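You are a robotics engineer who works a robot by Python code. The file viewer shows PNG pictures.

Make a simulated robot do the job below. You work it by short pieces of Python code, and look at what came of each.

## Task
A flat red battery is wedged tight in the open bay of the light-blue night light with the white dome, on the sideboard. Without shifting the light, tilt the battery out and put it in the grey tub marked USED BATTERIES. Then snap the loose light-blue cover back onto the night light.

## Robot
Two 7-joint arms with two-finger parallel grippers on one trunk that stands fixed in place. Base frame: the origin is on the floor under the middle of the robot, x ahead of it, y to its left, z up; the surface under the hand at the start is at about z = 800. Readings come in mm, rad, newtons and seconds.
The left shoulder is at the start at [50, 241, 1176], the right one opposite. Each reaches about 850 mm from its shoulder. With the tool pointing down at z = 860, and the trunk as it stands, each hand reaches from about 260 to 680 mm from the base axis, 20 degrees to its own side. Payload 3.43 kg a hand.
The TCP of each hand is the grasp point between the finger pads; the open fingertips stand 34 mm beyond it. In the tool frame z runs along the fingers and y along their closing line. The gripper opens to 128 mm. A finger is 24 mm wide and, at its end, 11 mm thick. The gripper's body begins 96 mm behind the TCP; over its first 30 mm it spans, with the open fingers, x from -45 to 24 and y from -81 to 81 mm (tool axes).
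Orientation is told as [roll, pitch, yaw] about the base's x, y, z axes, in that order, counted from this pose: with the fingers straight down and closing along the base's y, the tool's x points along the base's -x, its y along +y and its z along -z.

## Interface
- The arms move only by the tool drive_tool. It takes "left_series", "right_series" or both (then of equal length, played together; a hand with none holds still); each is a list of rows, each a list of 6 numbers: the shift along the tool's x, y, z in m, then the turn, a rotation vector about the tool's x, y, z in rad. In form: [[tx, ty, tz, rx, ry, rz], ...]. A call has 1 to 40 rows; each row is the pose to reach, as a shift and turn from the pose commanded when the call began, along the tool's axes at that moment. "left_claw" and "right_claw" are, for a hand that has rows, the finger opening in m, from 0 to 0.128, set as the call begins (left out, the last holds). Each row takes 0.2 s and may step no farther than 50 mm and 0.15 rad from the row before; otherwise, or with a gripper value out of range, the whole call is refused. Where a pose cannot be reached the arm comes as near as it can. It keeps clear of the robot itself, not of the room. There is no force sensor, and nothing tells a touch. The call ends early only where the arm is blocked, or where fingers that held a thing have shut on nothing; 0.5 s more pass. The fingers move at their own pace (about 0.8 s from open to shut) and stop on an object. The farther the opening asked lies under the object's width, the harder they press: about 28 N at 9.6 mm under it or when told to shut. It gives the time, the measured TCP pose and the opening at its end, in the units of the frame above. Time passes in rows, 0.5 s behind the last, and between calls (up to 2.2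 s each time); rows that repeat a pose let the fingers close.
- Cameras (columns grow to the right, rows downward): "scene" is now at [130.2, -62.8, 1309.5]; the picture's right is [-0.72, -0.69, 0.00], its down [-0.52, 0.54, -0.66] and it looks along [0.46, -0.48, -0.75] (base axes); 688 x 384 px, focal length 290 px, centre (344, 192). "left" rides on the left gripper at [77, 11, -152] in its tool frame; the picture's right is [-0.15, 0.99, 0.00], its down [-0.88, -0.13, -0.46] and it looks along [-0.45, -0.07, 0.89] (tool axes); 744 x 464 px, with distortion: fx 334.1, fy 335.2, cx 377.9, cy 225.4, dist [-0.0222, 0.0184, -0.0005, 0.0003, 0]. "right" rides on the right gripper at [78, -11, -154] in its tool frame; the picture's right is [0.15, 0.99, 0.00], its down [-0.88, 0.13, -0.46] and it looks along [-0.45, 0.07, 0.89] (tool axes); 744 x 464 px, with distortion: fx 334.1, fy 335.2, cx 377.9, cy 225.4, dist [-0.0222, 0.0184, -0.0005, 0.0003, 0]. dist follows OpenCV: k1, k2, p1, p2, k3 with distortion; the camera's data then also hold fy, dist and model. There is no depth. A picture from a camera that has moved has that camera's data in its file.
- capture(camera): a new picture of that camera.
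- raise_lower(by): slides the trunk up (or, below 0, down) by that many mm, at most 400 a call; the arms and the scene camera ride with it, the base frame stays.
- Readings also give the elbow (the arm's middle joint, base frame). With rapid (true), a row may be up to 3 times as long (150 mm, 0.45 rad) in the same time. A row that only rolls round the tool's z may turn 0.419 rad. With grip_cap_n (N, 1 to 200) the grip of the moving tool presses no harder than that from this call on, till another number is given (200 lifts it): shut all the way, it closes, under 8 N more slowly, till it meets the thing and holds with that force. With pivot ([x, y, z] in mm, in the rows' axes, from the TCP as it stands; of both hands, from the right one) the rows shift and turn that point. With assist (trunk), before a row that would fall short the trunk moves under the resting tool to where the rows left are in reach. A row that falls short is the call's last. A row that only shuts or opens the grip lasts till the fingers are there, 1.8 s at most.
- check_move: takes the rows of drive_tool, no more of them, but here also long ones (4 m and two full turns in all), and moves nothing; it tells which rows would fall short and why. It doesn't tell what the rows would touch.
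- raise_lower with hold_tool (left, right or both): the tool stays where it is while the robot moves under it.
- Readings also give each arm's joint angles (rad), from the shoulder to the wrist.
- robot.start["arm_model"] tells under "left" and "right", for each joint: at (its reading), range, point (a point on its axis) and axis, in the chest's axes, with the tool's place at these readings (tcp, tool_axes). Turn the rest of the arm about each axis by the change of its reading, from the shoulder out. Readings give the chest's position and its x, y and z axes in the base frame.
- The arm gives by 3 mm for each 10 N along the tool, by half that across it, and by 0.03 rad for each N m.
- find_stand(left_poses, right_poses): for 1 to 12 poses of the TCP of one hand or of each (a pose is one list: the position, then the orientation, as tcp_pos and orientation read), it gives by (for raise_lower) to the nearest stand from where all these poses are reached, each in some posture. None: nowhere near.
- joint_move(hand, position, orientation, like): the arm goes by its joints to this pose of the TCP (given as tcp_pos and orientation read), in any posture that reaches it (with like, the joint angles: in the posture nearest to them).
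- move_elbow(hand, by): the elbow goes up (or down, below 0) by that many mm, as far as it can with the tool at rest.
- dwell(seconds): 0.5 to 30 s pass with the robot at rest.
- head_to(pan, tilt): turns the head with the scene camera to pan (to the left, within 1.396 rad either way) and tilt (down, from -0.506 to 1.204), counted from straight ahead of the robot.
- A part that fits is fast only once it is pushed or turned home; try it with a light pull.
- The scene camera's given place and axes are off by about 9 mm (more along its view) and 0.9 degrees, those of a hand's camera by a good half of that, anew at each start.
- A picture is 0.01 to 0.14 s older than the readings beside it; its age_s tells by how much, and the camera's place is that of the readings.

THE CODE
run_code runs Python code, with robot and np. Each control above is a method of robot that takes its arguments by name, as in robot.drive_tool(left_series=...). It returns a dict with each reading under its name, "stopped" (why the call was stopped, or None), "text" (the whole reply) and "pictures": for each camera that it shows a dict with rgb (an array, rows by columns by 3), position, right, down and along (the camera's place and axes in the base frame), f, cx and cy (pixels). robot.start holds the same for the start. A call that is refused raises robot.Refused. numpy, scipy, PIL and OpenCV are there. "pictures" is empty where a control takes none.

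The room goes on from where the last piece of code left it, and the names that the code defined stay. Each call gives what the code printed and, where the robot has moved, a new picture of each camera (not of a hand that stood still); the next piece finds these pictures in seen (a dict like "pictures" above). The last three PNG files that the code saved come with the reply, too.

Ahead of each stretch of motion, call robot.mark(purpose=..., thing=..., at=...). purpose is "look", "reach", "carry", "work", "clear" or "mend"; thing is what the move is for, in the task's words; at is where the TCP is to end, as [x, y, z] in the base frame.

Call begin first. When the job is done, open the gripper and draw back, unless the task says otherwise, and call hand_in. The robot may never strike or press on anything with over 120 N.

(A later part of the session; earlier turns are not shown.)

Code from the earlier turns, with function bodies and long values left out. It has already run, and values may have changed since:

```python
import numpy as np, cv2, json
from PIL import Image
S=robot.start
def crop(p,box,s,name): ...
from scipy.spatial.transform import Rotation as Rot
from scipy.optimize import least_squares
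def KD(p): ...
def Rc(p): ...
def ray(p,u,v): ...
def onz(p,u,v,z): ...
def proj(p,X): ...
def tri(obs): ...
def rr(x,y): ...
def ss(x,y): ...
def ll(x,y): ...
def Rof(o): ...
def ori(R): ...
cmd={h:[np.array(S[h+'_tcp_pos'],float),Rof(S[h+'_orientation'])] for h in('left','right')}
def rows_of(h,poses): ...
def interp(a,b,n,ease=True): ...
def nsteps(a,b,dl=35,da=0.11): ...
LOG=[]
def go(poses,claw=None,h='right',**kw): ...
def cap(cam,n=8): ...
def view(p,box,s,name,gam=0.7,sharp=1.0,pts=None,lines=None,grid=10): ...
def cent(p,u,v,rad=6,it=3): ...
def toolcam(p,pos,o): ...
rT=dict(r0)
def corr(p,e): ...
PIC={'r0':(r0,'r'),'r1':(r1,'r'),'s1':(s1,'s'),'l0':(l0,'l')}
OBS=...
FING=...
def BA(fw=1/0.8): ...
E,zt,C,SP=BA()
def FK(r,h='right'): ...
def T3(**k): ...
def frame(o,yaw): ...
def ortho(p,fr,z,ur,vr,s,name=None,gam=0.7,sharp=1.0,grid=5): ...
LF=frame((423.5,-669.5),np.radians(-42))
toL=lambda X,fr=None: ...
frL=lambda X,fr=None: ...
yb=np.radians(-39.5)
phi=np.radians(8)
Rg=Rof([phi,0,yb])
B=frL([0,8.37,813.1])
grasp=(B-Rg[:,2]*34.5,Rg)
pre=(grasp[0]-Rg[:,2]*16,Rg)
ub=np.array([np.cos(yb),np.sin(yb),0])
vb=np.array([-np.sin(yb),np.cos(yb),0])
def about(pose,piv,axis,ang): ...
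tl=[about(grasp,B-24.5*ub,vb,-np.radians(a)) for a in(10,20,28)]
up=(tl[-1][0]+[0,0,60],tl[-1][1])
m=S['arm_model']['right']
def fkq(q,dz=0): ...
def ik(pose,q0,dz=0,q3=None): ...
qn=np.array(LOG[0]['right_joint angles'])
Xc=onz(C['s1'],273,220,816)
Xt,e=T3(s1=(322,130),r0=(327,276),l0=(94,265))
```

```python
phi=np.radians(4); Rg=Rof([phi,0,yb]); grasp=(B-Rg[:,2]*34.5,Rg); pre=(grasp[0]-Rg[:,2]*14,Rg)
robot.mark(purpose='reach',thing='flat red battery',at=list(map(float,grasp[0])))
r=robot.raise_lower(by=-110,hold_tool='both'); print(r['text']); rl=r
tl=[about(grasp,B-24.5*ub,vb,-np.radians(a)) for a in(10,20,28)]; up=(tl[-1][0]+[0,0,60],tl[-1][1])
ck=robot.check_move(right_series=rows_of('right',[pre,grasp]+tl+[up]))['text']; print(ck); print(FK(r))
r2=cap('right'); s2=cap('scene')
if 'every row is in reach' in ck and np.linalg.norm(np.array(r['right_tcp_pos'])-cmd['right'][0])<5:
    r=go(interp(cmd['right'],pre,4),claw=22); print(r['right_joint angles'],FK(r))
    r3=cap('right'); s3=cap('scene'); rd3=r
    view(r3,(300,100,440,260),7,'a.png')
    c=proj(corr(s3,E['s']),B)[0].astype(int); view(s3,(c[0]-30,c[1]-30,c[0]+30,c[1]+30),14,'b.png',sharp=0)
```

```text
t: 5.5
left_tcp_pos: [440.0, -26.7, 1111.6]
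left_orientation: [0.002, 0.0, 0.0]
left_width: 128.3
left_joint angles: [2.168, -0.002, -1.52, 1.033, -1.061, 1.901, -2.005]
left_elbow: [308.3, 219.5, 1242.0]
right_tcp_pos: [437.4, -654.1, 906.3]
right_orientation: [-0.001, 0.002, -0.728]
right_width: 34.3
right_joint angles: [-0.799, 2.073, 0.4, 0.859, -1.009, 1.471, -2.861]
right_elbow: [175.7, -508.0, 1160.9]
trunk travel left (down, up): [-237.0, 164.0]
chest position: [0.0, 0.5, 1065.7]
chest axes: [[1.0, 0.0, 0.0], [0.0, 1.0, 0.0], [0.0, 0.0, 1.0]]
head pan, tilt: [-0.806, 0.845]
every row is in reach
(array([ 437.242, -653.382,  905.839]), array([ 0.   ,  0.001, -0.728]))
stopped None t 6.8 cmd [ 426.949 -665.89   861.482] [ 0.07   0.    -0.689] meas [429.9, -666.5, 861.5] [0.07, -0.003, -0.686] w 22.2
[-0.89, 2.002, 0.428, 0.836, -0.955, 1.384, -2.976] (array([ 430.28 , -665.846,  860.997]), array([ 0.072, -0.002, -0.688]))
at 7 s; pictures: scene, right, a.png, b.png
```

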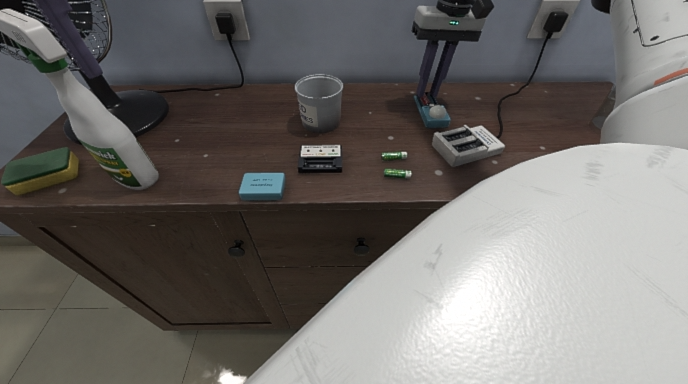

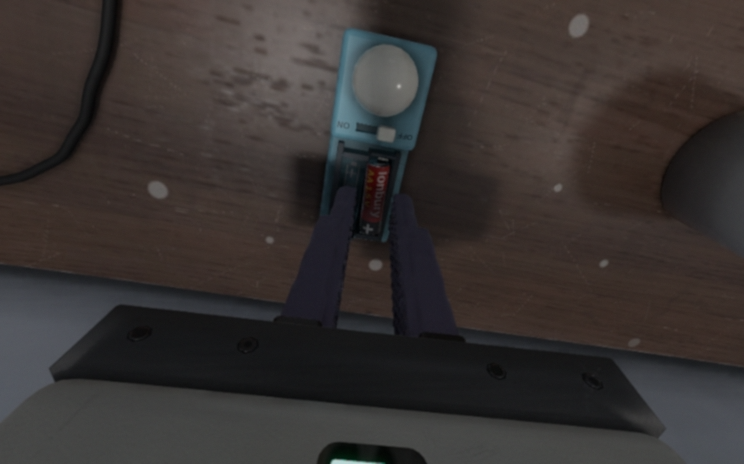

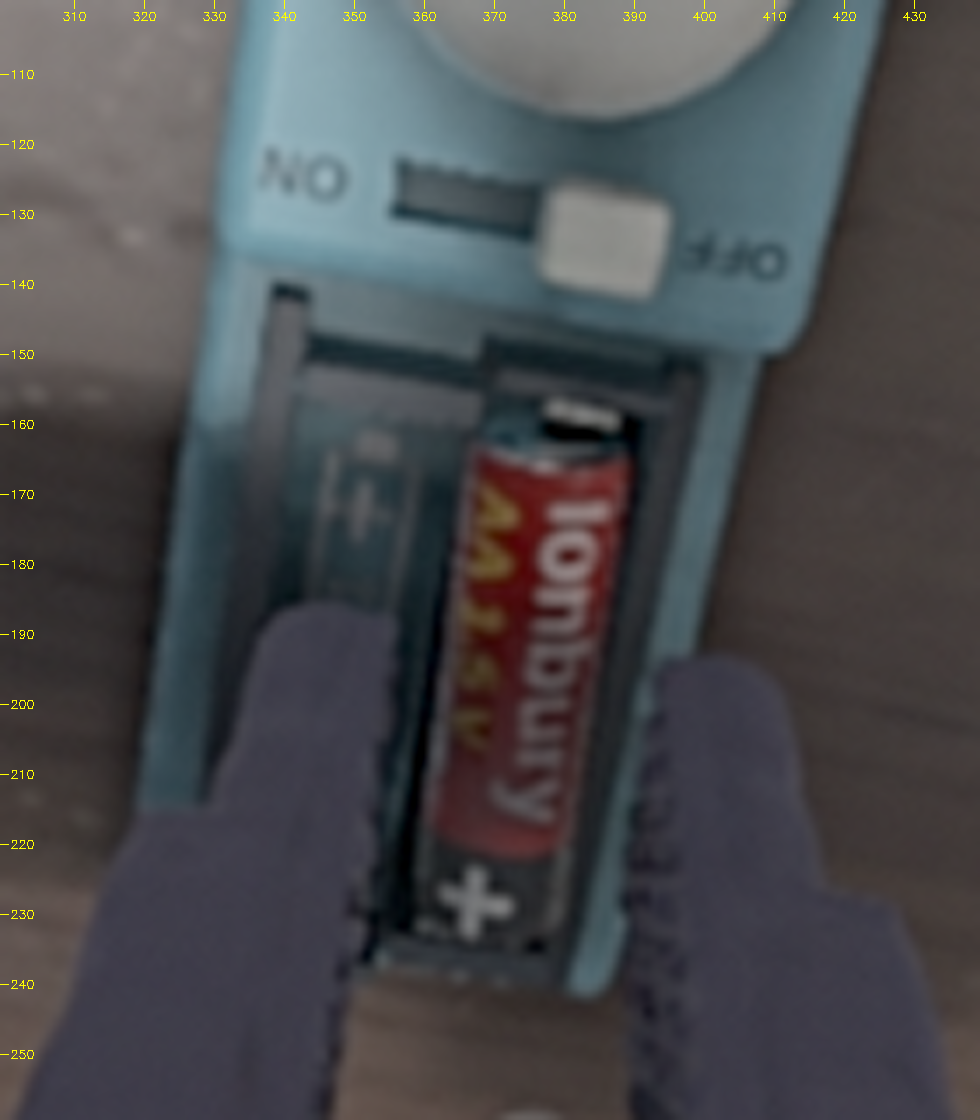

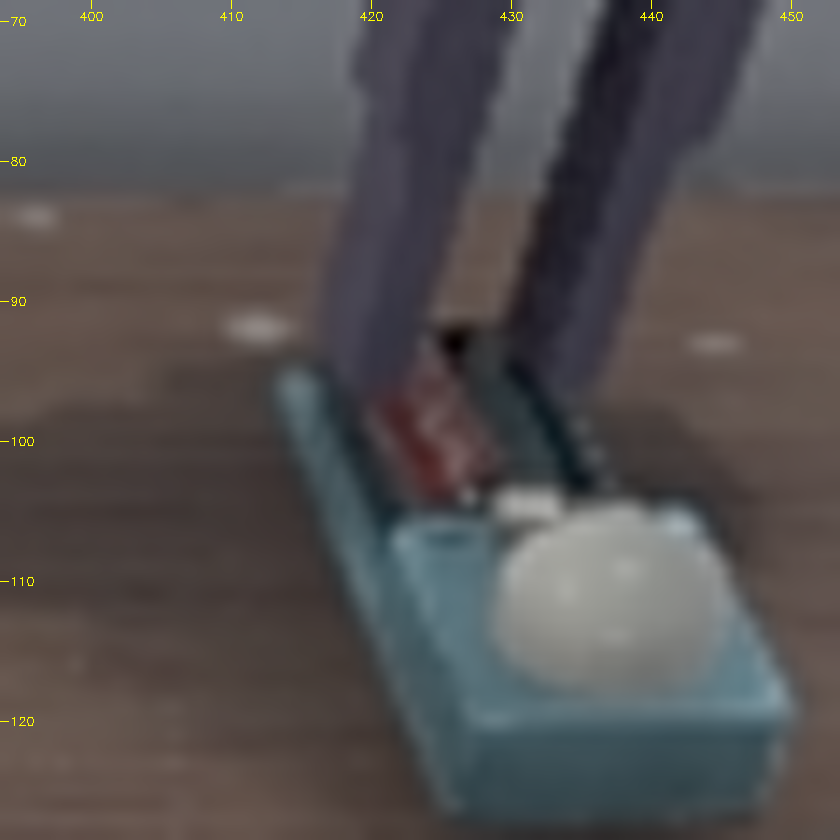

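```python
SPR={0:5.5,1:6.5,2:6,3:3.5,4:3.2,5:4,6:5.5,8:6.5,10:4}
def addpic(n,p,kind,skip=()):
    PIC[n]=(p,kind); c=corr(p,E[kind])
    for i in SPR:
        if i in skip: continue
        q=proj(c,SP[i])[0]; d=(SP[i]-c['position'])@c['along']
        if d<50 or np.abs(q).max()>2000: continue
        rad=int(SPR[i]*p['f']/d*1.25+2.5); o=cent(p,*q,rad)
        if o is not None and np.linalg.norm(o[0]-q)<(2.5 if kind!='s' else 1.2) and o[1]>22: OBS[i][n]=tuple(o[0]); print(n,i,(o[0]-q).round(1),end='; ')
    print()
OBS.pop(9,None)
addpic('r2',r2,'r'); addpic('r3',r3,'r'); addpic('s3',s3,'s',skip=(5,6,8))
FING+=[(1,-11.1,355.8,187),(1,11.1,393,192.8),(-1,11.1,388.5,225)]
E,zt,C,SP=BA()
def tcp_from(c):
    t=corr(rT,E['r']); R=Rc(c)@Rc(t).T; return c['position']-R@t['position'],R
for n in('r0','r1','r2','r3'):
    p,R=tcp_from(C[n]); print(n,p,ori(R),'tip L',toL(p+34*R[:,2]))
X,e=T3(r1=(355.8,206.3),r0=(193.3,179.2),r3=(367.3,228.3)); print('plus',toL(X),e)
X,e=T3(r1=(364.8,124.4),r0=(215.7,154.7),s1=(421.5,142.6),r3=(385.5,134),s3=(431.1,104.3)); print('sw',toL(X),e)
for z,nm in((806,'a.png'),(813,'b.png')):
    Image.fromarray(np.hstack([ortho(C[n],LF,z,(-50,45),(-30,30),11,gam=.55) for n in('r1','r3')])).save(nm)
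view(s2,(402,80,458,132),16,'c.png',sharp=0,gam=.55)
```

```text
r2 0 [0.2 2.4]; r2 1 [1.2 1.2]; r2 2 [0.4 1.1]; r2 3 [0.8 1.1]; r2 4 [0.1 1.6]; r2 5 [-0.1  1.4]; r2 6 [-0.2  0.8]; r2 8 [1.6 0.7]; 
r3 2 [ 1.3 -0.1]; r3 4 [-0.6  0.4]; r3 5 [-1.  -0.5]; r3 6 [-0.8 -1.2]; 
s3 0 [-0.4  0.3]; s3 1 [-0.4 -0. ]; s3 3 [-0.3  0.1]; s3 4 [-0.4  0.6]; s3 10 [-0.3  1.1]; 
cost 30.618145014419856 168 z 798.8426909759235 1.2238232293175124 a 11.27459529042035 0.03552149132243753 max res 3.063927226291071
r [ 3.647 -2.836 -6.947] [ 9.721 -8.649  6.931]
s [ 5.264 -0.07  17.241] [-0.77   1.357 -2.904]
l [  1.009  -0.256 -12.32 ] [1.497 0.615 1.389]
sd r [0.4   0.63  0.977 0.002 0.002 0.002]
[[-0.1, -0.3], [-0.4, -1.1], [0.2, -0.4], [-0.1, -0.1], [0.3, 0.3], [-0.1, -0.1], [-0.3, 0.5], [1.4, 0.9], [0.2, -0.2], [-0.8, 0.3]]
r0 [ 310.437 -391.576 1181.597] [-0.001  0.     0.001] tip L [-269.971  130.853 1147.597]
r1 [ 434.771 -653.208  905.995] [-0.002  0.005 -0.729] tip L [ -2.693  19.57  871.996]
r2 [ 435.412 -653.72   907.468] [-0.003  0.003 -0.728] tip L [ -1.821  19.591 873.469]
r3 [ 428.64  -666.02   862.098] [ 0.072  0.    -0.69 ] tip L [  1.372   8.456 828.185]
plus [ 20.179   8.207 821.059] [[0.2, -0.1], [-0.0, 0.1], [-0.3, -0.1]]
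sw [-44.128   7.818 827.716] [[0.5, 0.1], [-0.1, 0.4], [0.1, 0.1], [0.1, -0.1], [0.3, 0.1]]
at 7 s; pictures: a.png, b.png, c.png
```

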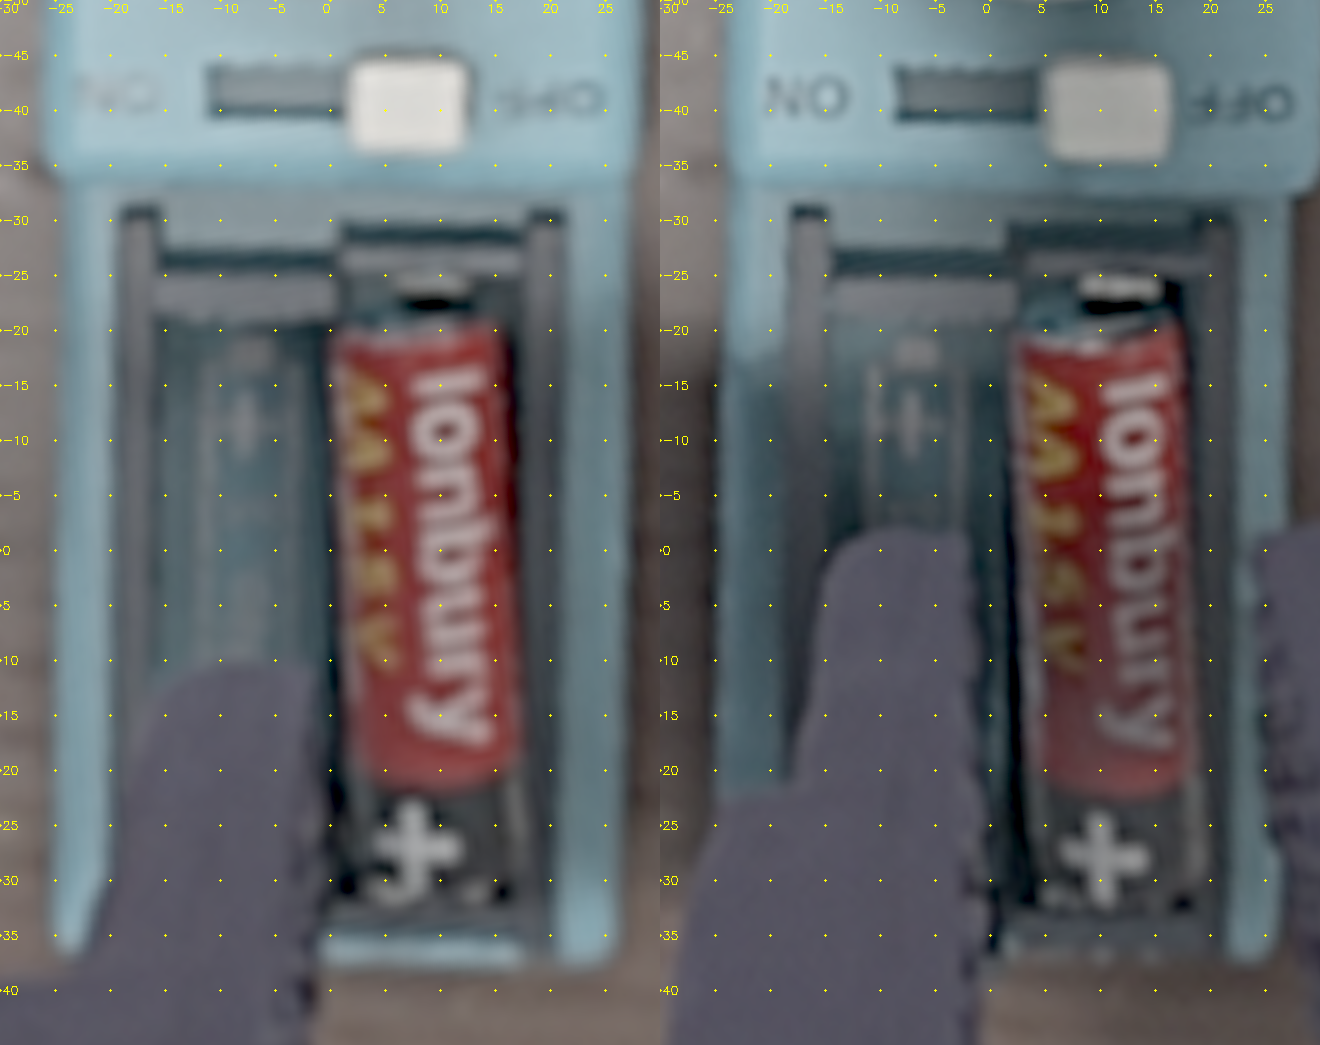

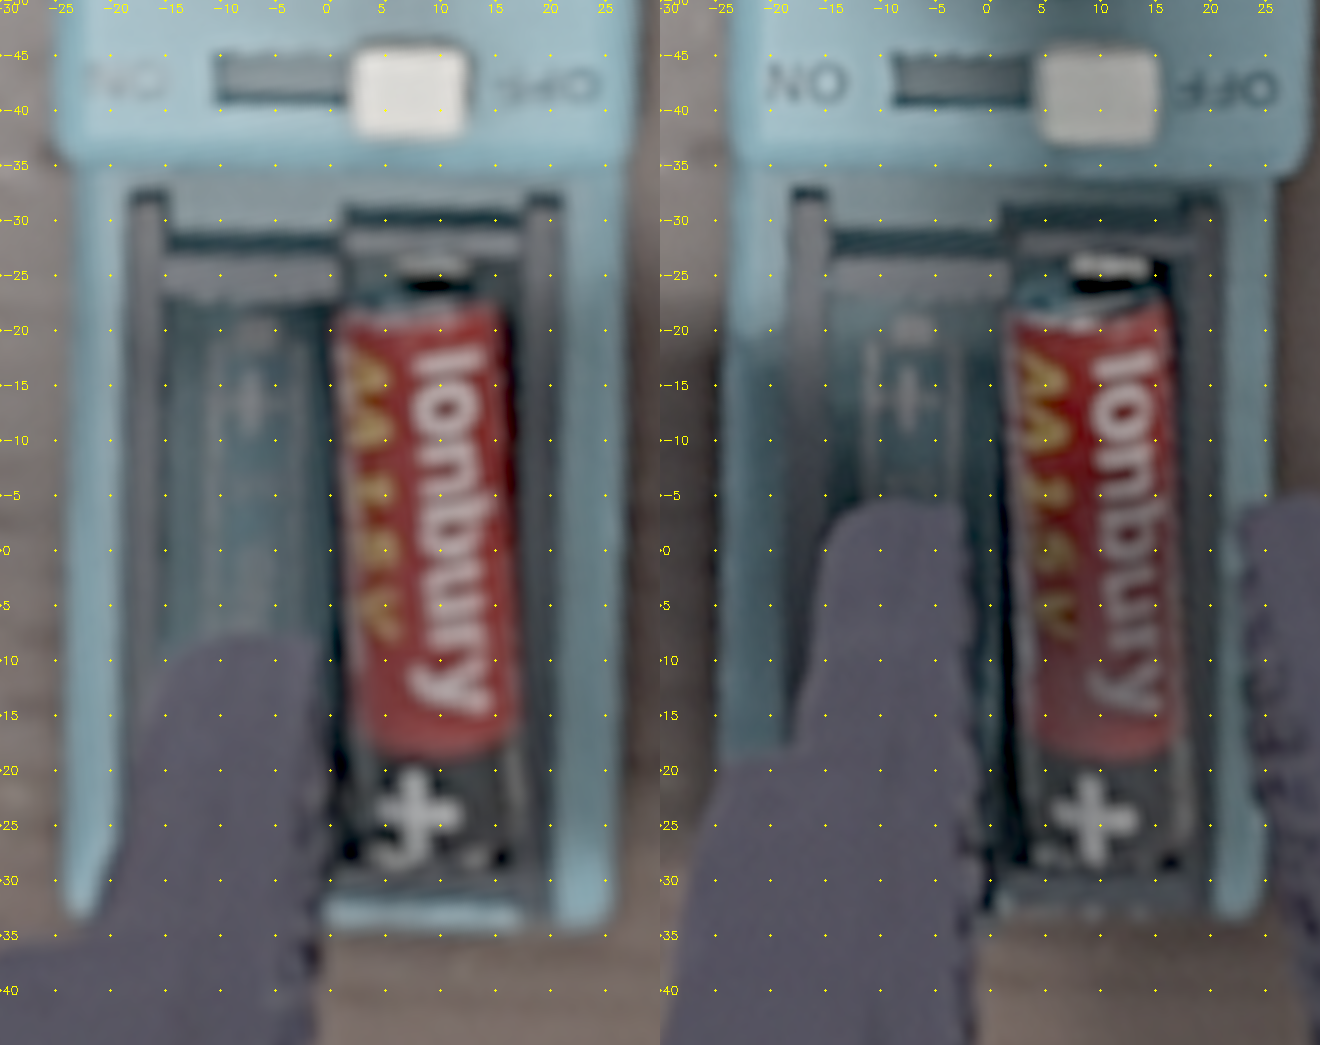

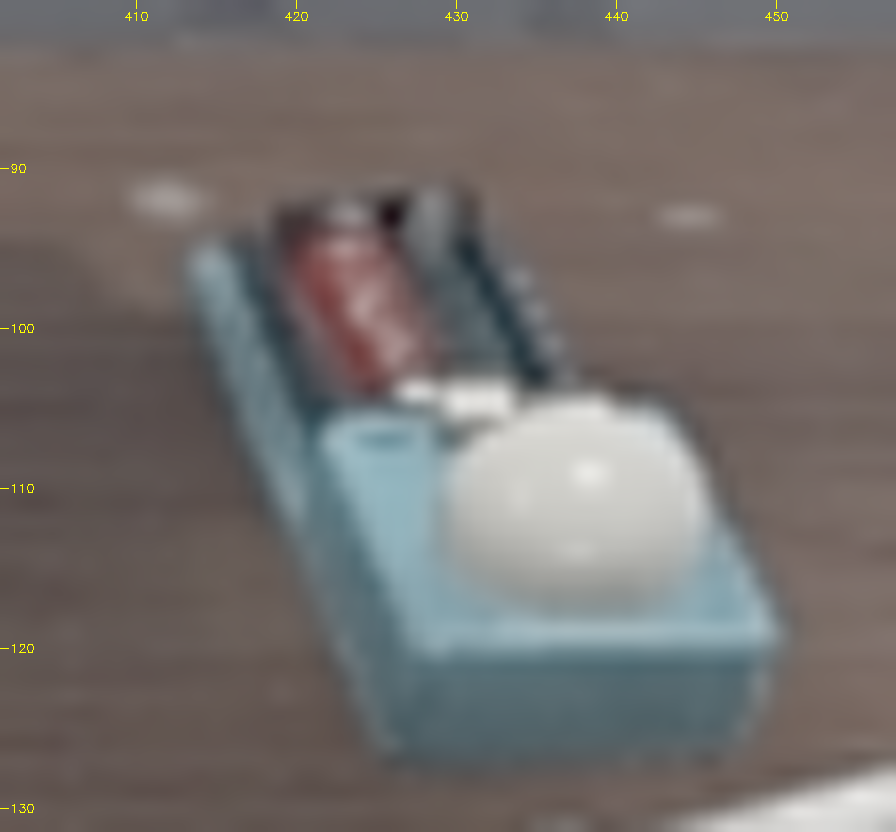

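```python
import inspect
def addpic(n,p,kind,skip=(),tol=6):
    PIC[n]=(p,kind); c=corr(p,E[kind])
    for i in SPR:
        OBS[i].pop(n,None)
        if i in skip: continue
        q=proj(c,SP[i])[0]; d=(SP[i]-c['position'])@c['along']
        if d<50 or np.abs(q).max()>2000: continue
        rad=int(SPR[i]*p['f']/d*1.25+2.5); o=cent(p,*q,rad,it=5)
        if o is not None and np.linalg.norm(o[0]-q)<tol and o[1]>18: OBS[i][n]=tuple(o[0]); print(n,i,(o[0]-q).round(1),end='; ')
    print()
addpic('r3',r3,'r',tol=8)
FREE={'plus':dict(r1=(355.8,206.3),r0=(193.3,179.2),r3=(367.3,228.3)),'sw':dict(r1=(364.8,124.4),r0=(215.7,154.7),s1=(421.5,142.6),r3=(385.5,134),s3=(431.1,104.3))}
def BA(fw=1/0.8):
    names=list(PIC); ids=list(OBS); fr=list(FREE)
    def un(x):
        E={'r':x[0:6],'s':x[6:12],'l':x[12:18]}; k=21+6*len(names)
        N={n:x[21+6*i:27+6*i] for i,n in enumerate(names)}; X=x[k:k+2*len(ids)].reshape(-1,2); Y=x[k+2*len(ids):].reshape(-1,3)
        return E,x[18],x[19],x[20],N,np.r_[np.c_[X,np.full(len(X),x[18])],Y]
    AL=[OBS[i] for i in ids]+[FREE[k] for k in fr]
    def f(x):
        E,z,a,dz,N,X=un(x); res=[]
        for n in names:
            c=corr(corr(PIC[n][0],N[n]),E[PIC[n][1]]); I=[j for j,o in enumerate(AL) if n in o]
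            if I: res+=list(((proj(c,X[I])-np.array([AL[j][n] for j in I]))/0.2).ravel())
        c=corr(rT,E['r']); F=np.array(FING)
        res+=list(((proj(c,np.c_[F[:,0]*a,F[:,1],np.full(len(F),34+dz)])-F[:,2:])*fw).ravel())
        res+=[(a-11.5)/1,dz/0.5]
        for k,sg in(('r',.6),('l',.6),('s',1)): res+=list(E[k]/(sg*np.array([5,5,10,.01,.01,.01])))
        for n in names: res+=list(N[n]/np.array([.8,.8,.8,.003,.003,.003])*(2 if n[0]=='s' else 1))
        return np.array(res)
    x0=np.r_[np.zeros(18),800,11.5,0,np.zeros(6*len(names)),np.array([onz(PIC[list(OBS[i])[0]][0],*list(OBS[i].values())[0],800)[:2] for i in ids]).ravel(),np.array([tri([(PIC[n][0],*FREE[k][n]) for n in FREE[k]])[0] for k in fr]).ravel()]
    o=least_squares(f,x0,x_scale='jac',loss='soft_l1',f_scale=2); E,z,a,dz,N,X=un(o.x); sd=np.sqrt(np.diag(np.linalg.inv(o.jac.T@o.jac)))
    print('cost',o.cost,len(o.fun),'z',z,sd[18],'a',a,dz,'max res',np.abs(o.fun).max()); [print(k,E[k][:3],E[k][3:]*1000) for k in E]; [print(k,N[k][:3],N[k][3:]*1000) for k in N]
    C={n:corr(corr(PIC[n][0],N[n]),E[PIC[n][1]]) for n in names}
    return E,z,C,dict(zip(ids+fr,X))
E,zt,C,SP=BA()
for n in('r0','r1','r2','r3'):
    p,R=tcp_from(C[n]); print(n,p,ori(R),'tip L',toL(p+34*R[:,2]),'cam',toL(C[n]['position']))
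print(toL(SP['plus']),toL(SP['sw']))
for z,nm in((zt+6,'a.png'),(zt+13,'b.png')):
    Image.fromarray(np.hstack([ortho(C[n],LF,z,(-50,45),(-30,30),11,gam=.55) for n in('r1','r3')])).save(nm)
```

```text
r3 0 [-0.2  0.9]; r3 1 [ 2.7 -0. ]; r3 2 [ 0.7 -0.4]; r3 3 [ 1.7 -0.5]; r3 4 [-0.2 -0.3]; r3 5 [-0.4 -0.8]; r3 6 [-0.2 -0.9]; 
cost 31.671618030631777 190 z 798.444218828207 1.3543869626851446 a 11.272525512710564 0.0046527342017131 max res 3.9527111553644545
r [ 3.694 -3.028 -6.964] [ 8.708 -8.871  6.472]
s [ 6.655  1.504 17.087] [ 1.063 -0.551 -2.375]
l [  0.726  -0.233 -13.075] [1.303 1.64  1.267]
r0 [-0.198  0.567 -0.168] [ 1.826 -0.273 -0.641]
r1 [0.463 0.072 1.27 ] [-0.272 -0.293  0.701]
s1 [ 0.01  -0.008  0.037] [-0.042 -0.095  0.277]
l0 [ 0.051 -0.016 -0.158] [0.322 0.399 0.315]
r2 [ 0.098 -0.634  0.205] [ 0.39  -0.385 -0.86 ]
r3 [-0.465  0.044 -1.271] [-0.837 -1.222  0.327]
s3 [ 0.026  0.018 -0.016] [ 0.064  0.089 -0.331]
r0 [ 310.583 -391.621 1181.767] [-0.001  0.002  0.   ] tip L [-269.877  130.888 1147.767] cam [-326.697   69.775 1339.931]
r1 [ 434.838 -653.225  905.698] [-0.003  0.005 -0.729] tip L [ -2.629  19.592 871.699] cam [ -85.116   12.228 1064.136]
r2 [ 435.392 -653.702  907.184] [-0.003  0.003 -0.729] tip L [ -1.826  19.584 873.185] cam [ -84.719   12.333 1065.452]
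r3 [ 428.186 -666.241  862.606] [ 0.07  0.   -0.69] tip L [  1.198   7.936 828.69 ] cam [ -81.269  -16.598 1019.708]
[ 20.824   8.052 820.057] [-43.993   7.426 827.014]
at 7 s; pictures: a.png, b.png
```

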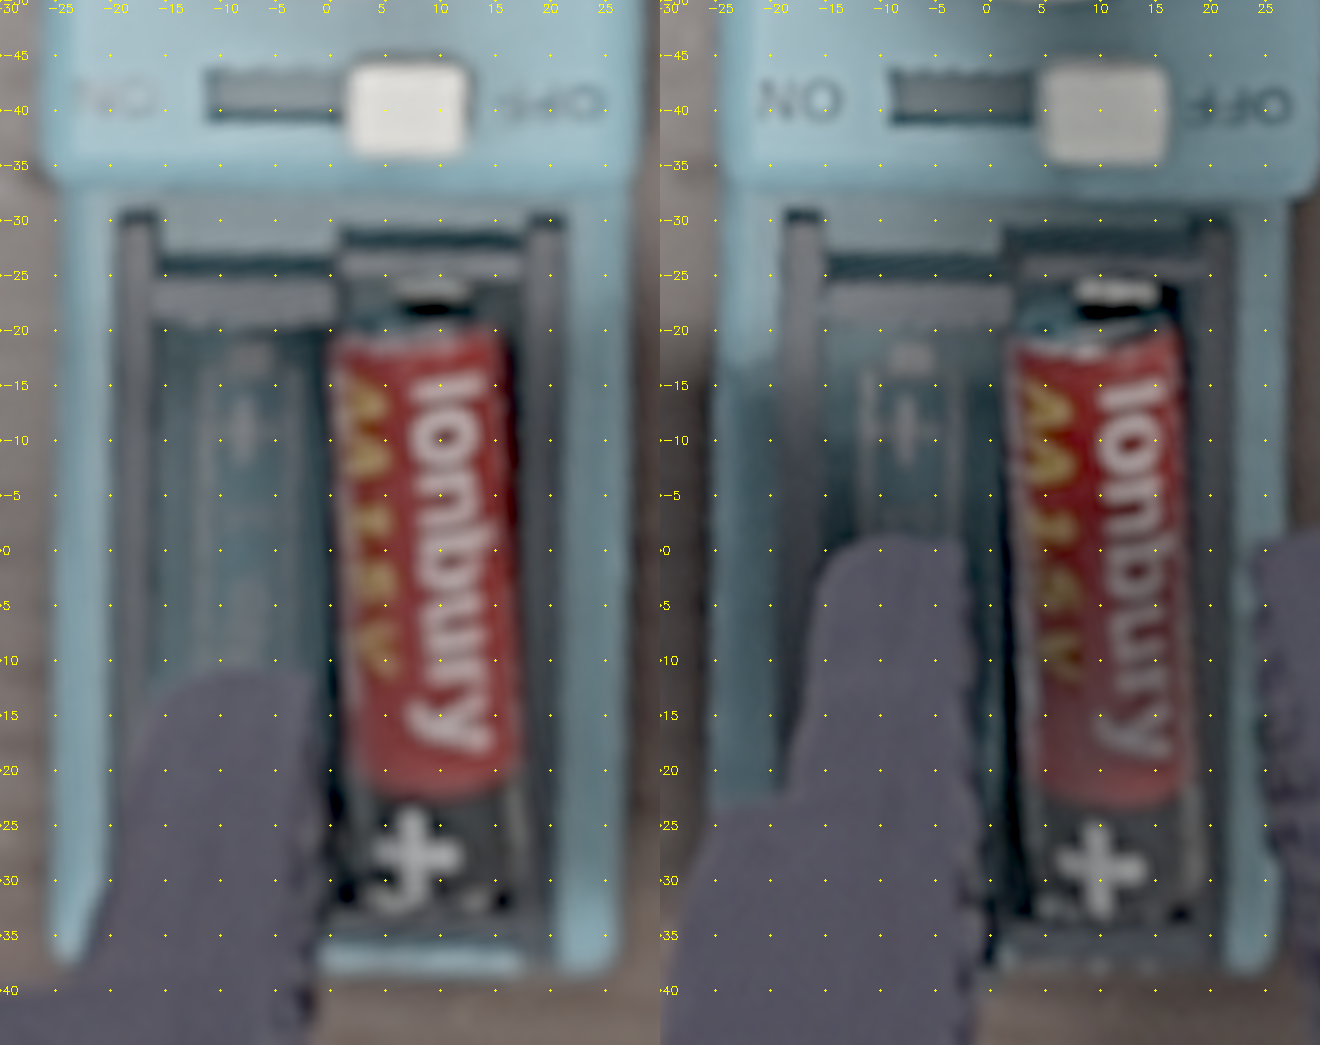

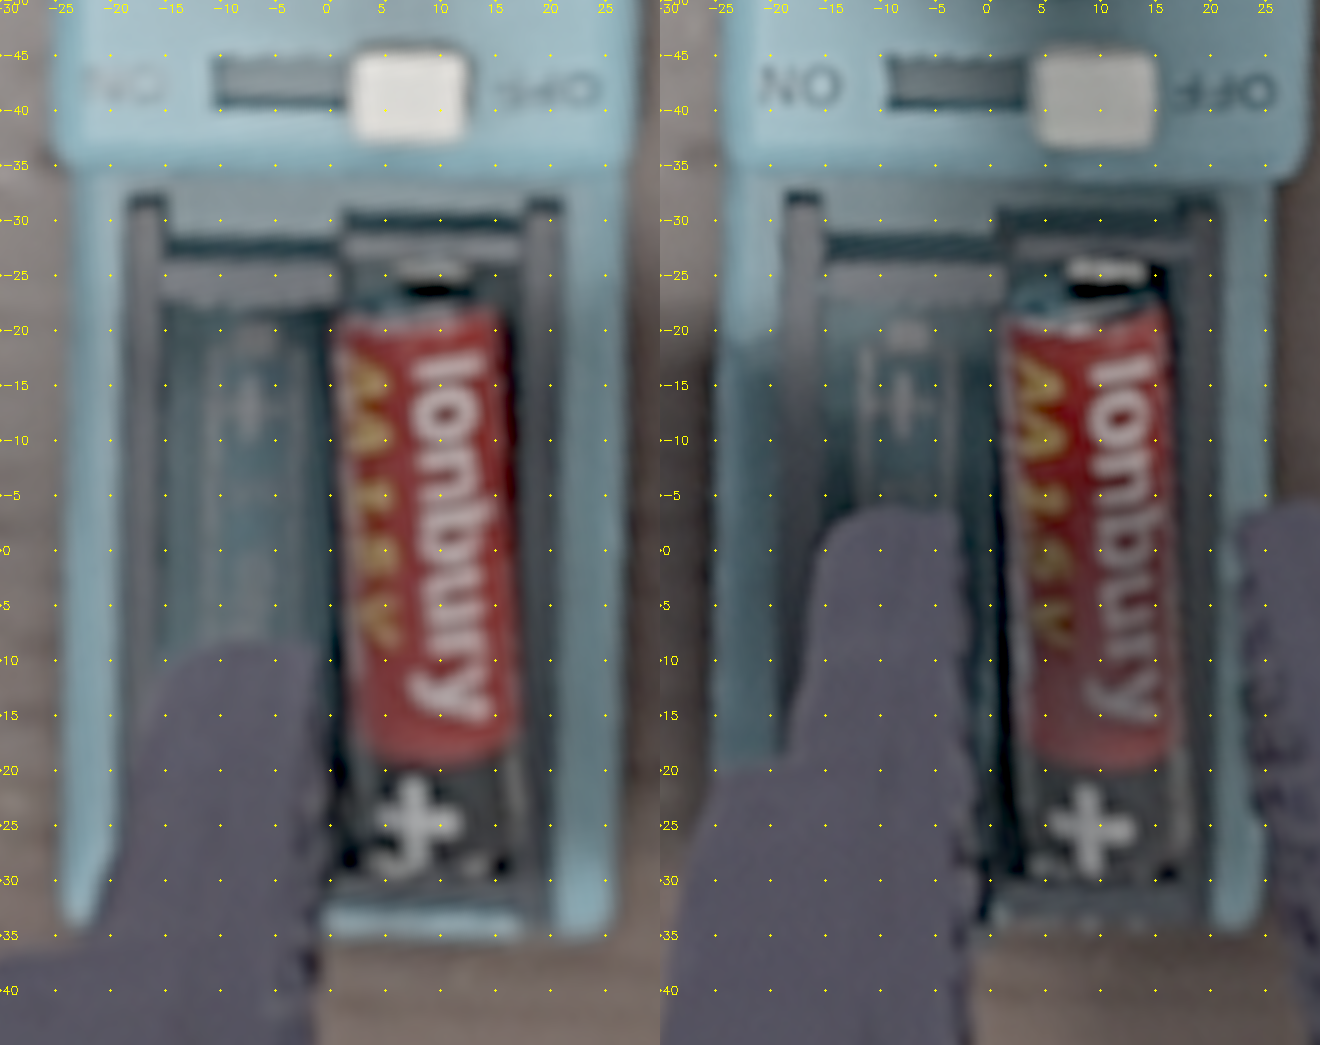

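```python
cmd['right'][0]=tcp_from(C['r3'])[0]
def loc(p,skip=(),verbose=True):
    c=corr(p,E['r']); c0=c
    for tol in(9,2):
        ob=[]
        for i in SPR:
            if i in skip: continue
            q=proj(c,SP[i])[0]; d=(SP[i]-c['position'])@c['along']
            if d<50 or np.abs(q).max()>2000: continue
            o=cent(p,*q,int(SPR[i]*p['f']/d*1.25+2.5),it=5)
            if o is not None and np.linalg.norm(o[0]-q)<tol and o[1]>18: ob.append((i,o[0]))
        if not ob: return c
        f=lambda n:np.r_[((proj(corr(c0,n),[SP[i] for i,_ in ob])-np.array([q for _,q in ob]))/0.2).ravel(),n/np.array([1,1,1,.003,.003,.003])]
        o=least_squares(f,np.zeros(6),x_scale='jac',loss='cauchy',f_scale=3); c=corr(c0,o.x)
    pp,R=tcp_from(c)
    if verbose: print('spots',[i for i,_ in ob],'maxres px',np.abs(o.fun[:-6]).max()*.2,'tcp',pp,ori(R),'tip L',toL(pp+34*R[:,2]))
    return c
tip=frL([1.2,9.0,810.3]); grasp=(tip-34*Rg[:,2],Rg)
robot.mark(purpose='reach',thing='flat red battery',at=list(map(float,grasp[0])))
r=go(interp(cmd['right'],grasp,4),claw=19); print(FK(r),r['right_joint angles'])
r4=cap('right'); c4=loc(r4)
view(r4,(300,100,440,260),7,'a.png',gam=.55)
Image.fromarray(np.hstack([ortho(c,LF,zt+13,(-50,45),(-30,30),11,gam=.55) for c in(C['r3'],c4)])).save('b.png')
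```

```text
stopped None t 7.9 cmd [ 428.905 -665.445  844.217] [ 0.07   0.    -0.689] meas [428.4, -666.9, 845.3] [0.07, -0.005, -0.686] w 19.0
(array([ 429.614, -665.1  ,  845.151]), array([ 0.072, -0.004, -0.687])) [-0.923, 1.993, 0.429, 0.85, -0.946, 1.344, -2.976]
spots [0, 1, 2, 3, 4, 5, 6] maxres px 0.09420641226148518 tcp [ 427.161 -665.616  846.232] [ 0.071 -0.003 -0.689] tip L [  0.118   7.734 812.317]
at 8 s; pictures: scene, right, a.png, b.png
```

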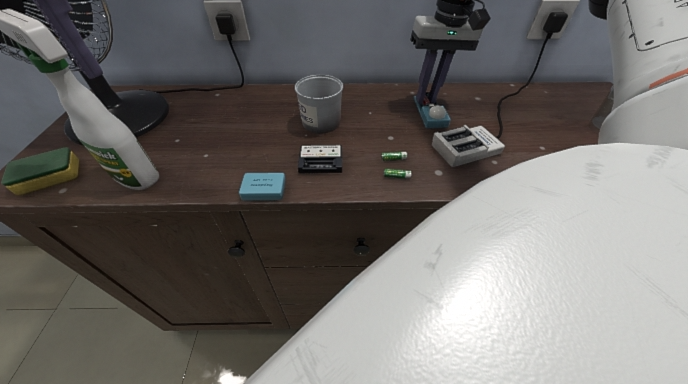

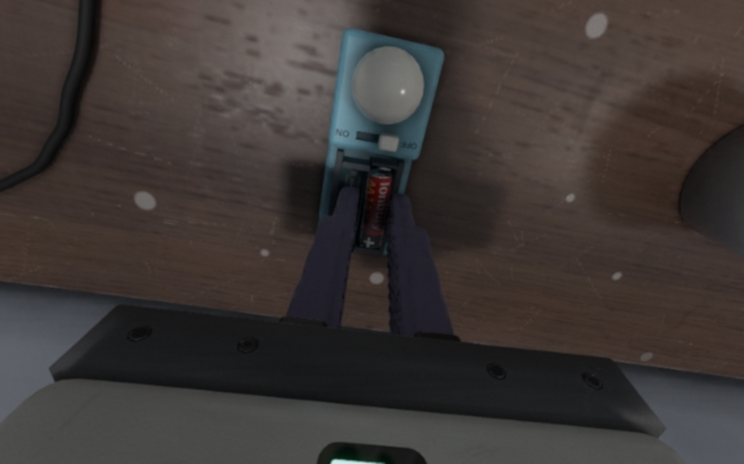

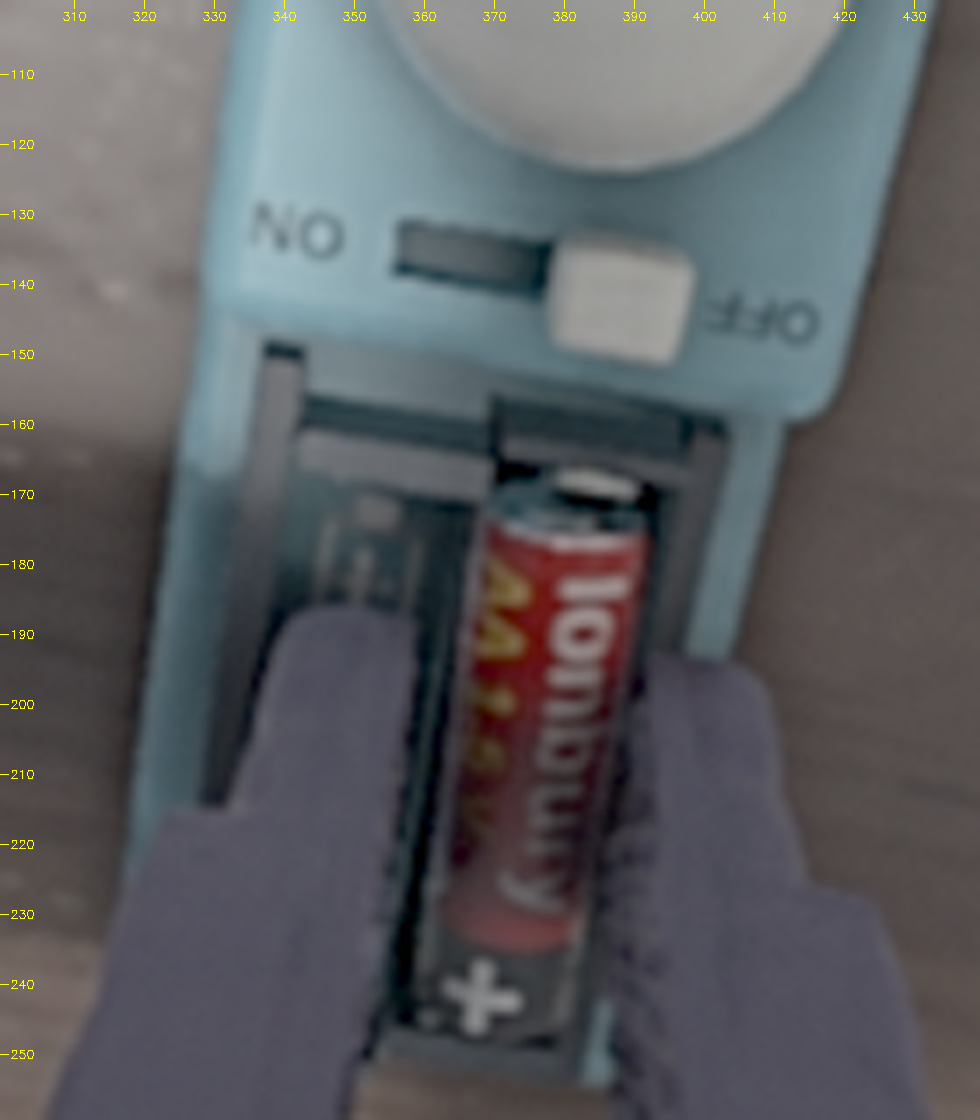

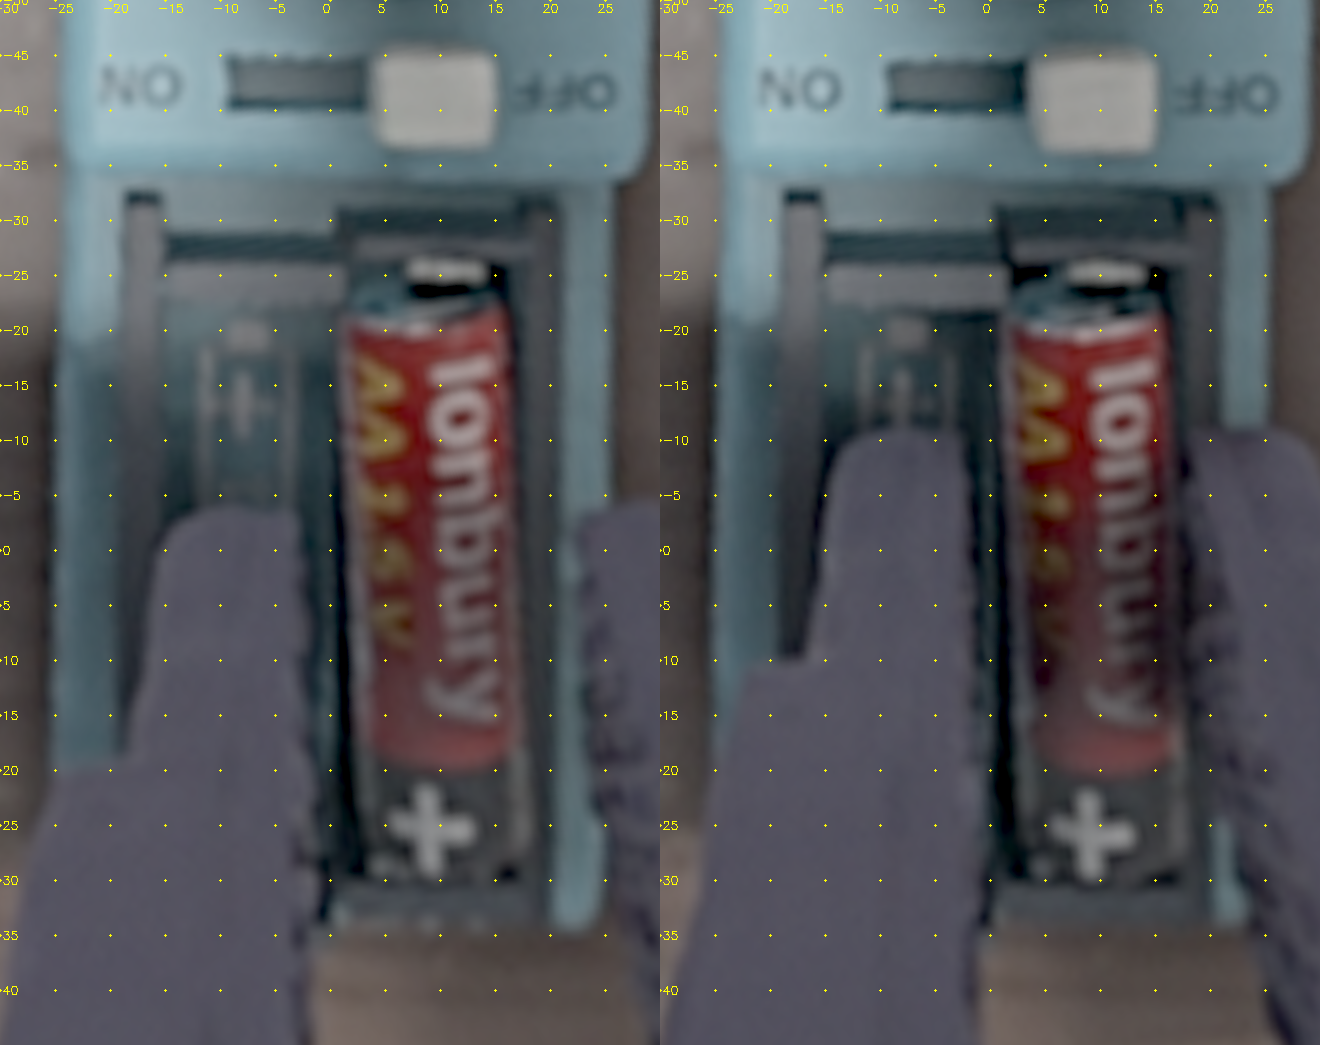

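```python
r=go([tuple(cmd['right'])],claw=0); print(FK(r),r['right_joint angles'])
r5=cap('right'); c5=loc(r5)
view(r5,(300,100,440,260),7,'a.png',gam=.55)
Image.fromarray(np.hstack([ortho(c,LF,zt+13,(-50,45),(-30,30),11,gam=.55) for c in(c4,c5)])).save('b.png')
```

```text
stopped None t 8.7 cmd [ 428.905 -665.445  844.217] [ 0.07   0.    -0.689] meas [428.8, -666.9, 845.7] [0.073, -0.002, -0.69] w 12.7
(array([ 429.007, -665.682,  844.557]), array([ 0.073, -0.003, -0.691])) [-0.922, 1.991, 0.428, 0.85, -0.946, 1.344, -2.974]
spots [0, 1, 2, 3, 4, 5, 6] maxres px 0.5434509367644296 tcp [ 427.559 -665.441  846.668] [ 0.071 -0.005 -0.691] tip L [  0.373   8.141 812.754]
at 9 s; pictures: scene, right, a.png, b.png
```

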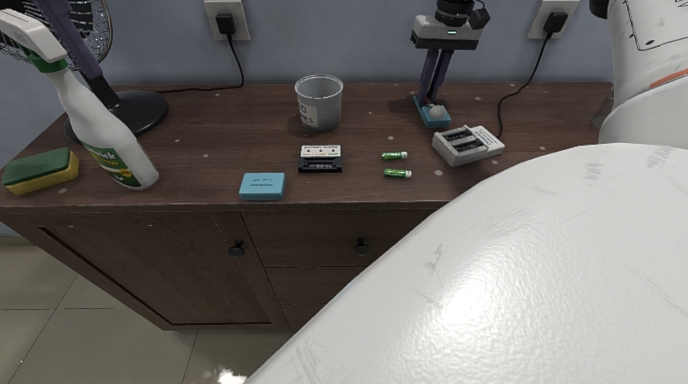

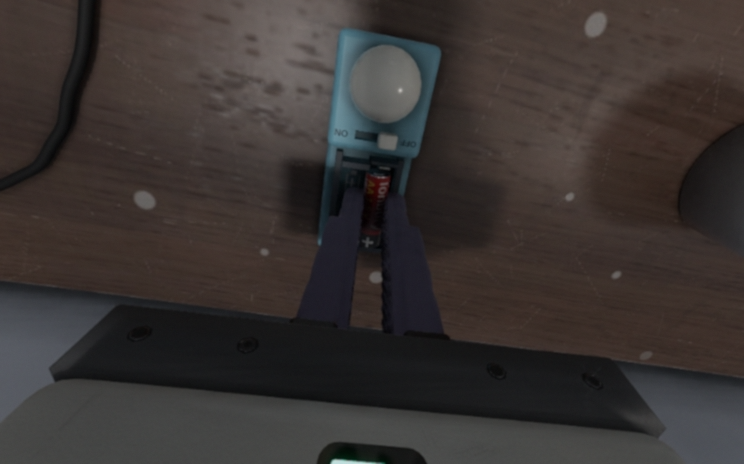

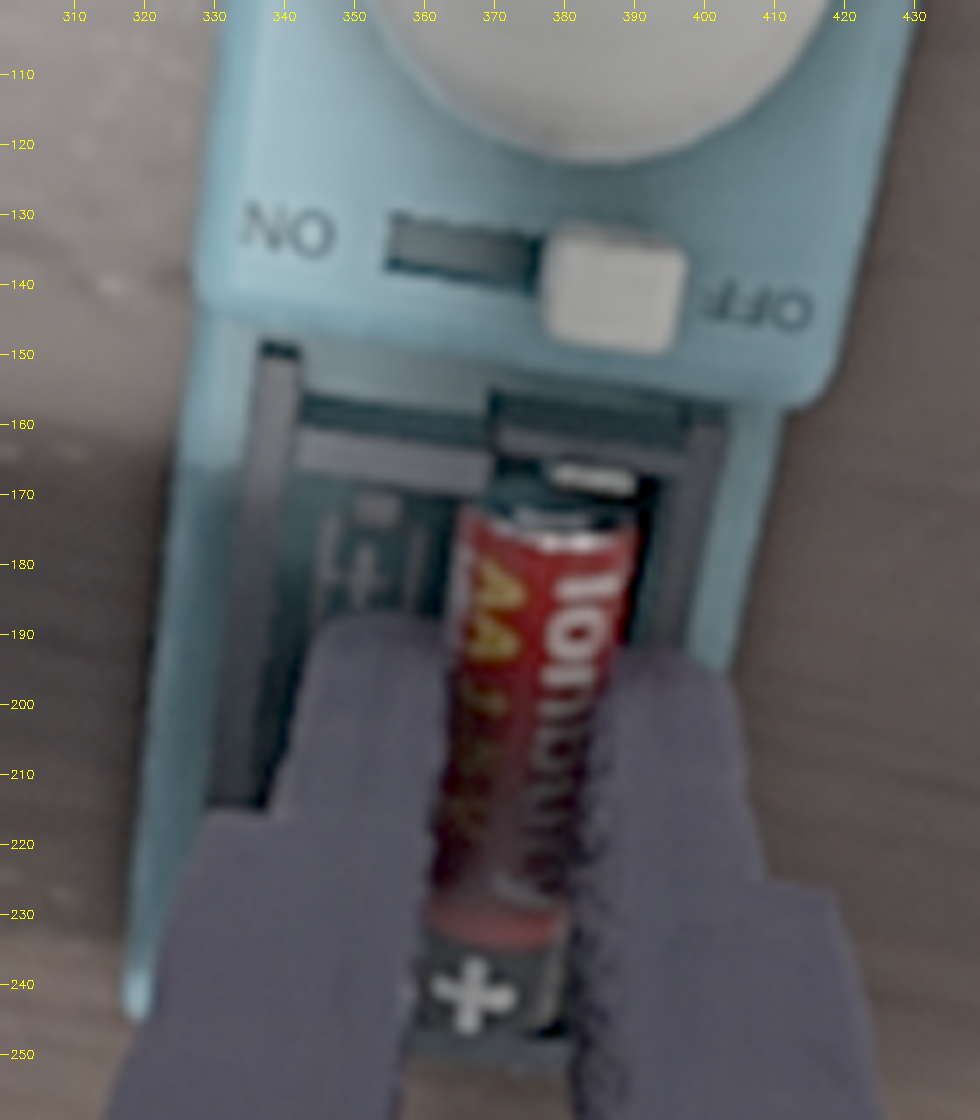

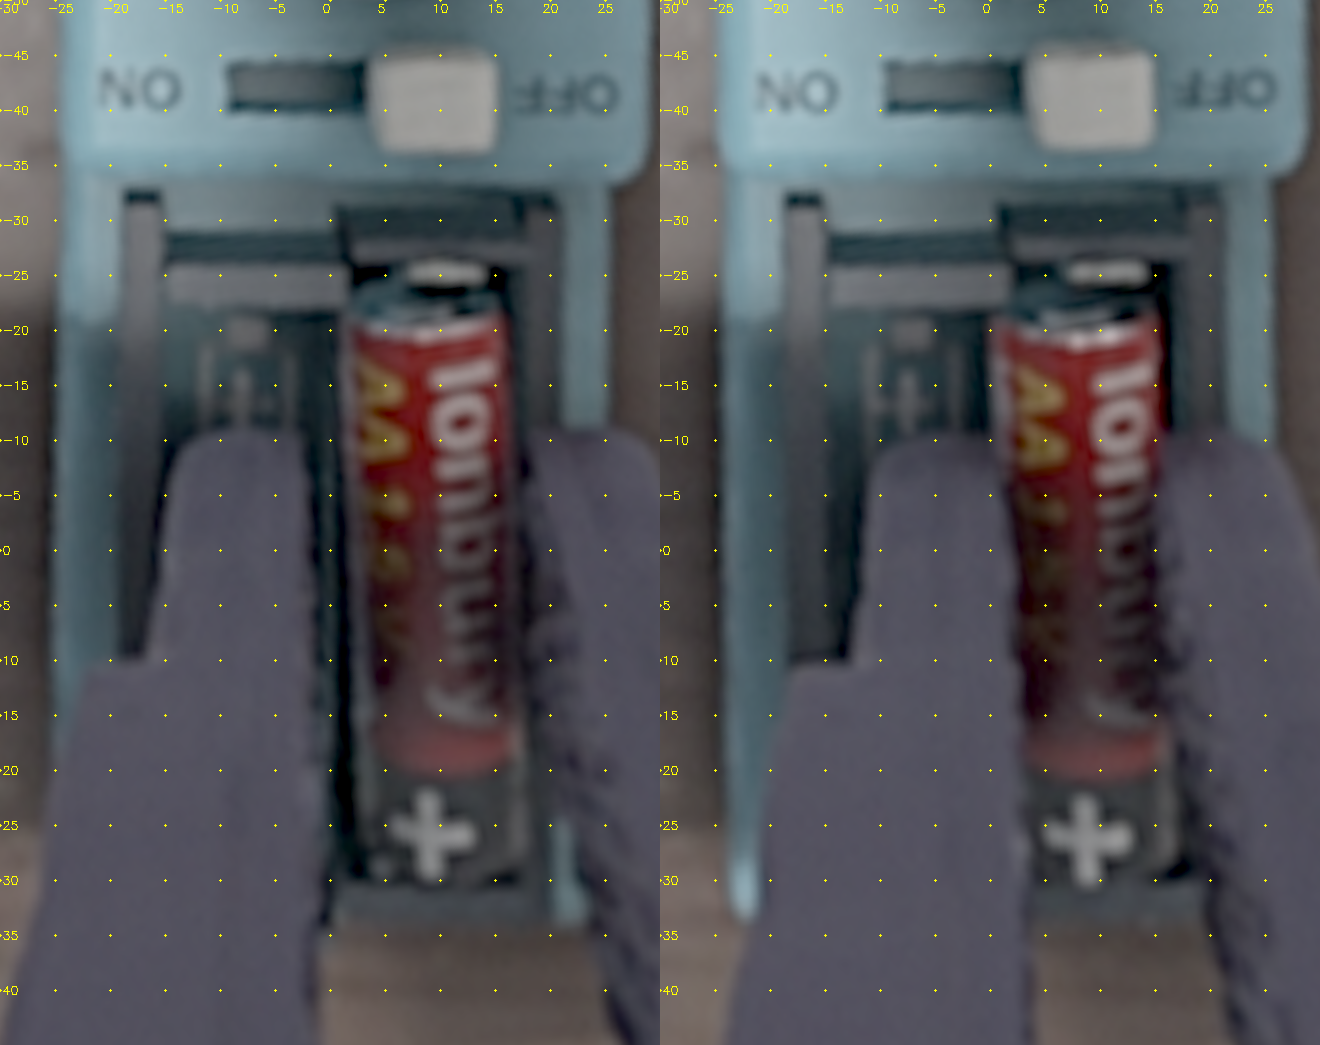

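```python
g0=(cmd['right'][0].copy(),cmd['right'][1].copy())
piv=g0[0]+34*Rg[:,2]-23.3*ub+np.array([0,0,-0.5])
ps=[about(g0,piv,vb,-np.radians(a)) for a in(1.5,3.5,5.5,7.5,9.5)]
robot.mark(purpose='work',thing='flat red battery',at=list(map(float,about(g0,piv,vb,-np.radians(22))[0])))
r=go(ps); print(FK(r),r['right_joint angles'])
r6=cap('right'); c6=loc(r6); s6=cap('scene')
view(r6,(300,100,440,260),7,'a.png',gam=.55)
Image.fromarray(np.hstack([ortho(c,LF,zt+22,(-100,45),(-30,30),7,gam=.55) for c in(c4,c6)])).save('b.png')
view(s6,(402,80,458,132),16,'c.png',sharp=0,gam=.55)
```

```text
stopped None t 10.1 cmd [ 424.276 -661.628  847.591] [ 0.07  -0.166 -0.689] meas [424.7, -661.0, 847.7] [0.073, -0.168, -0.689] w 12.7
(array([ 424.938, -660.541,  846.472]), array([ 0.071, -0.166, -0.688])) [-0.545, 1.812, 0.284, 1.189, -1.269, 1.22, -2.77]
spots [0, 1, 2, 3, 4, 5, 6] maxres px 0.1376680877228864 tcp [ 422.963 -660.747  848.008] [ 0.071 -0.166 -0.689] tip L [ -0.753   8.797 814.561]
at 10 s; pictures: scene, right, a.png, b.png, c.png
```

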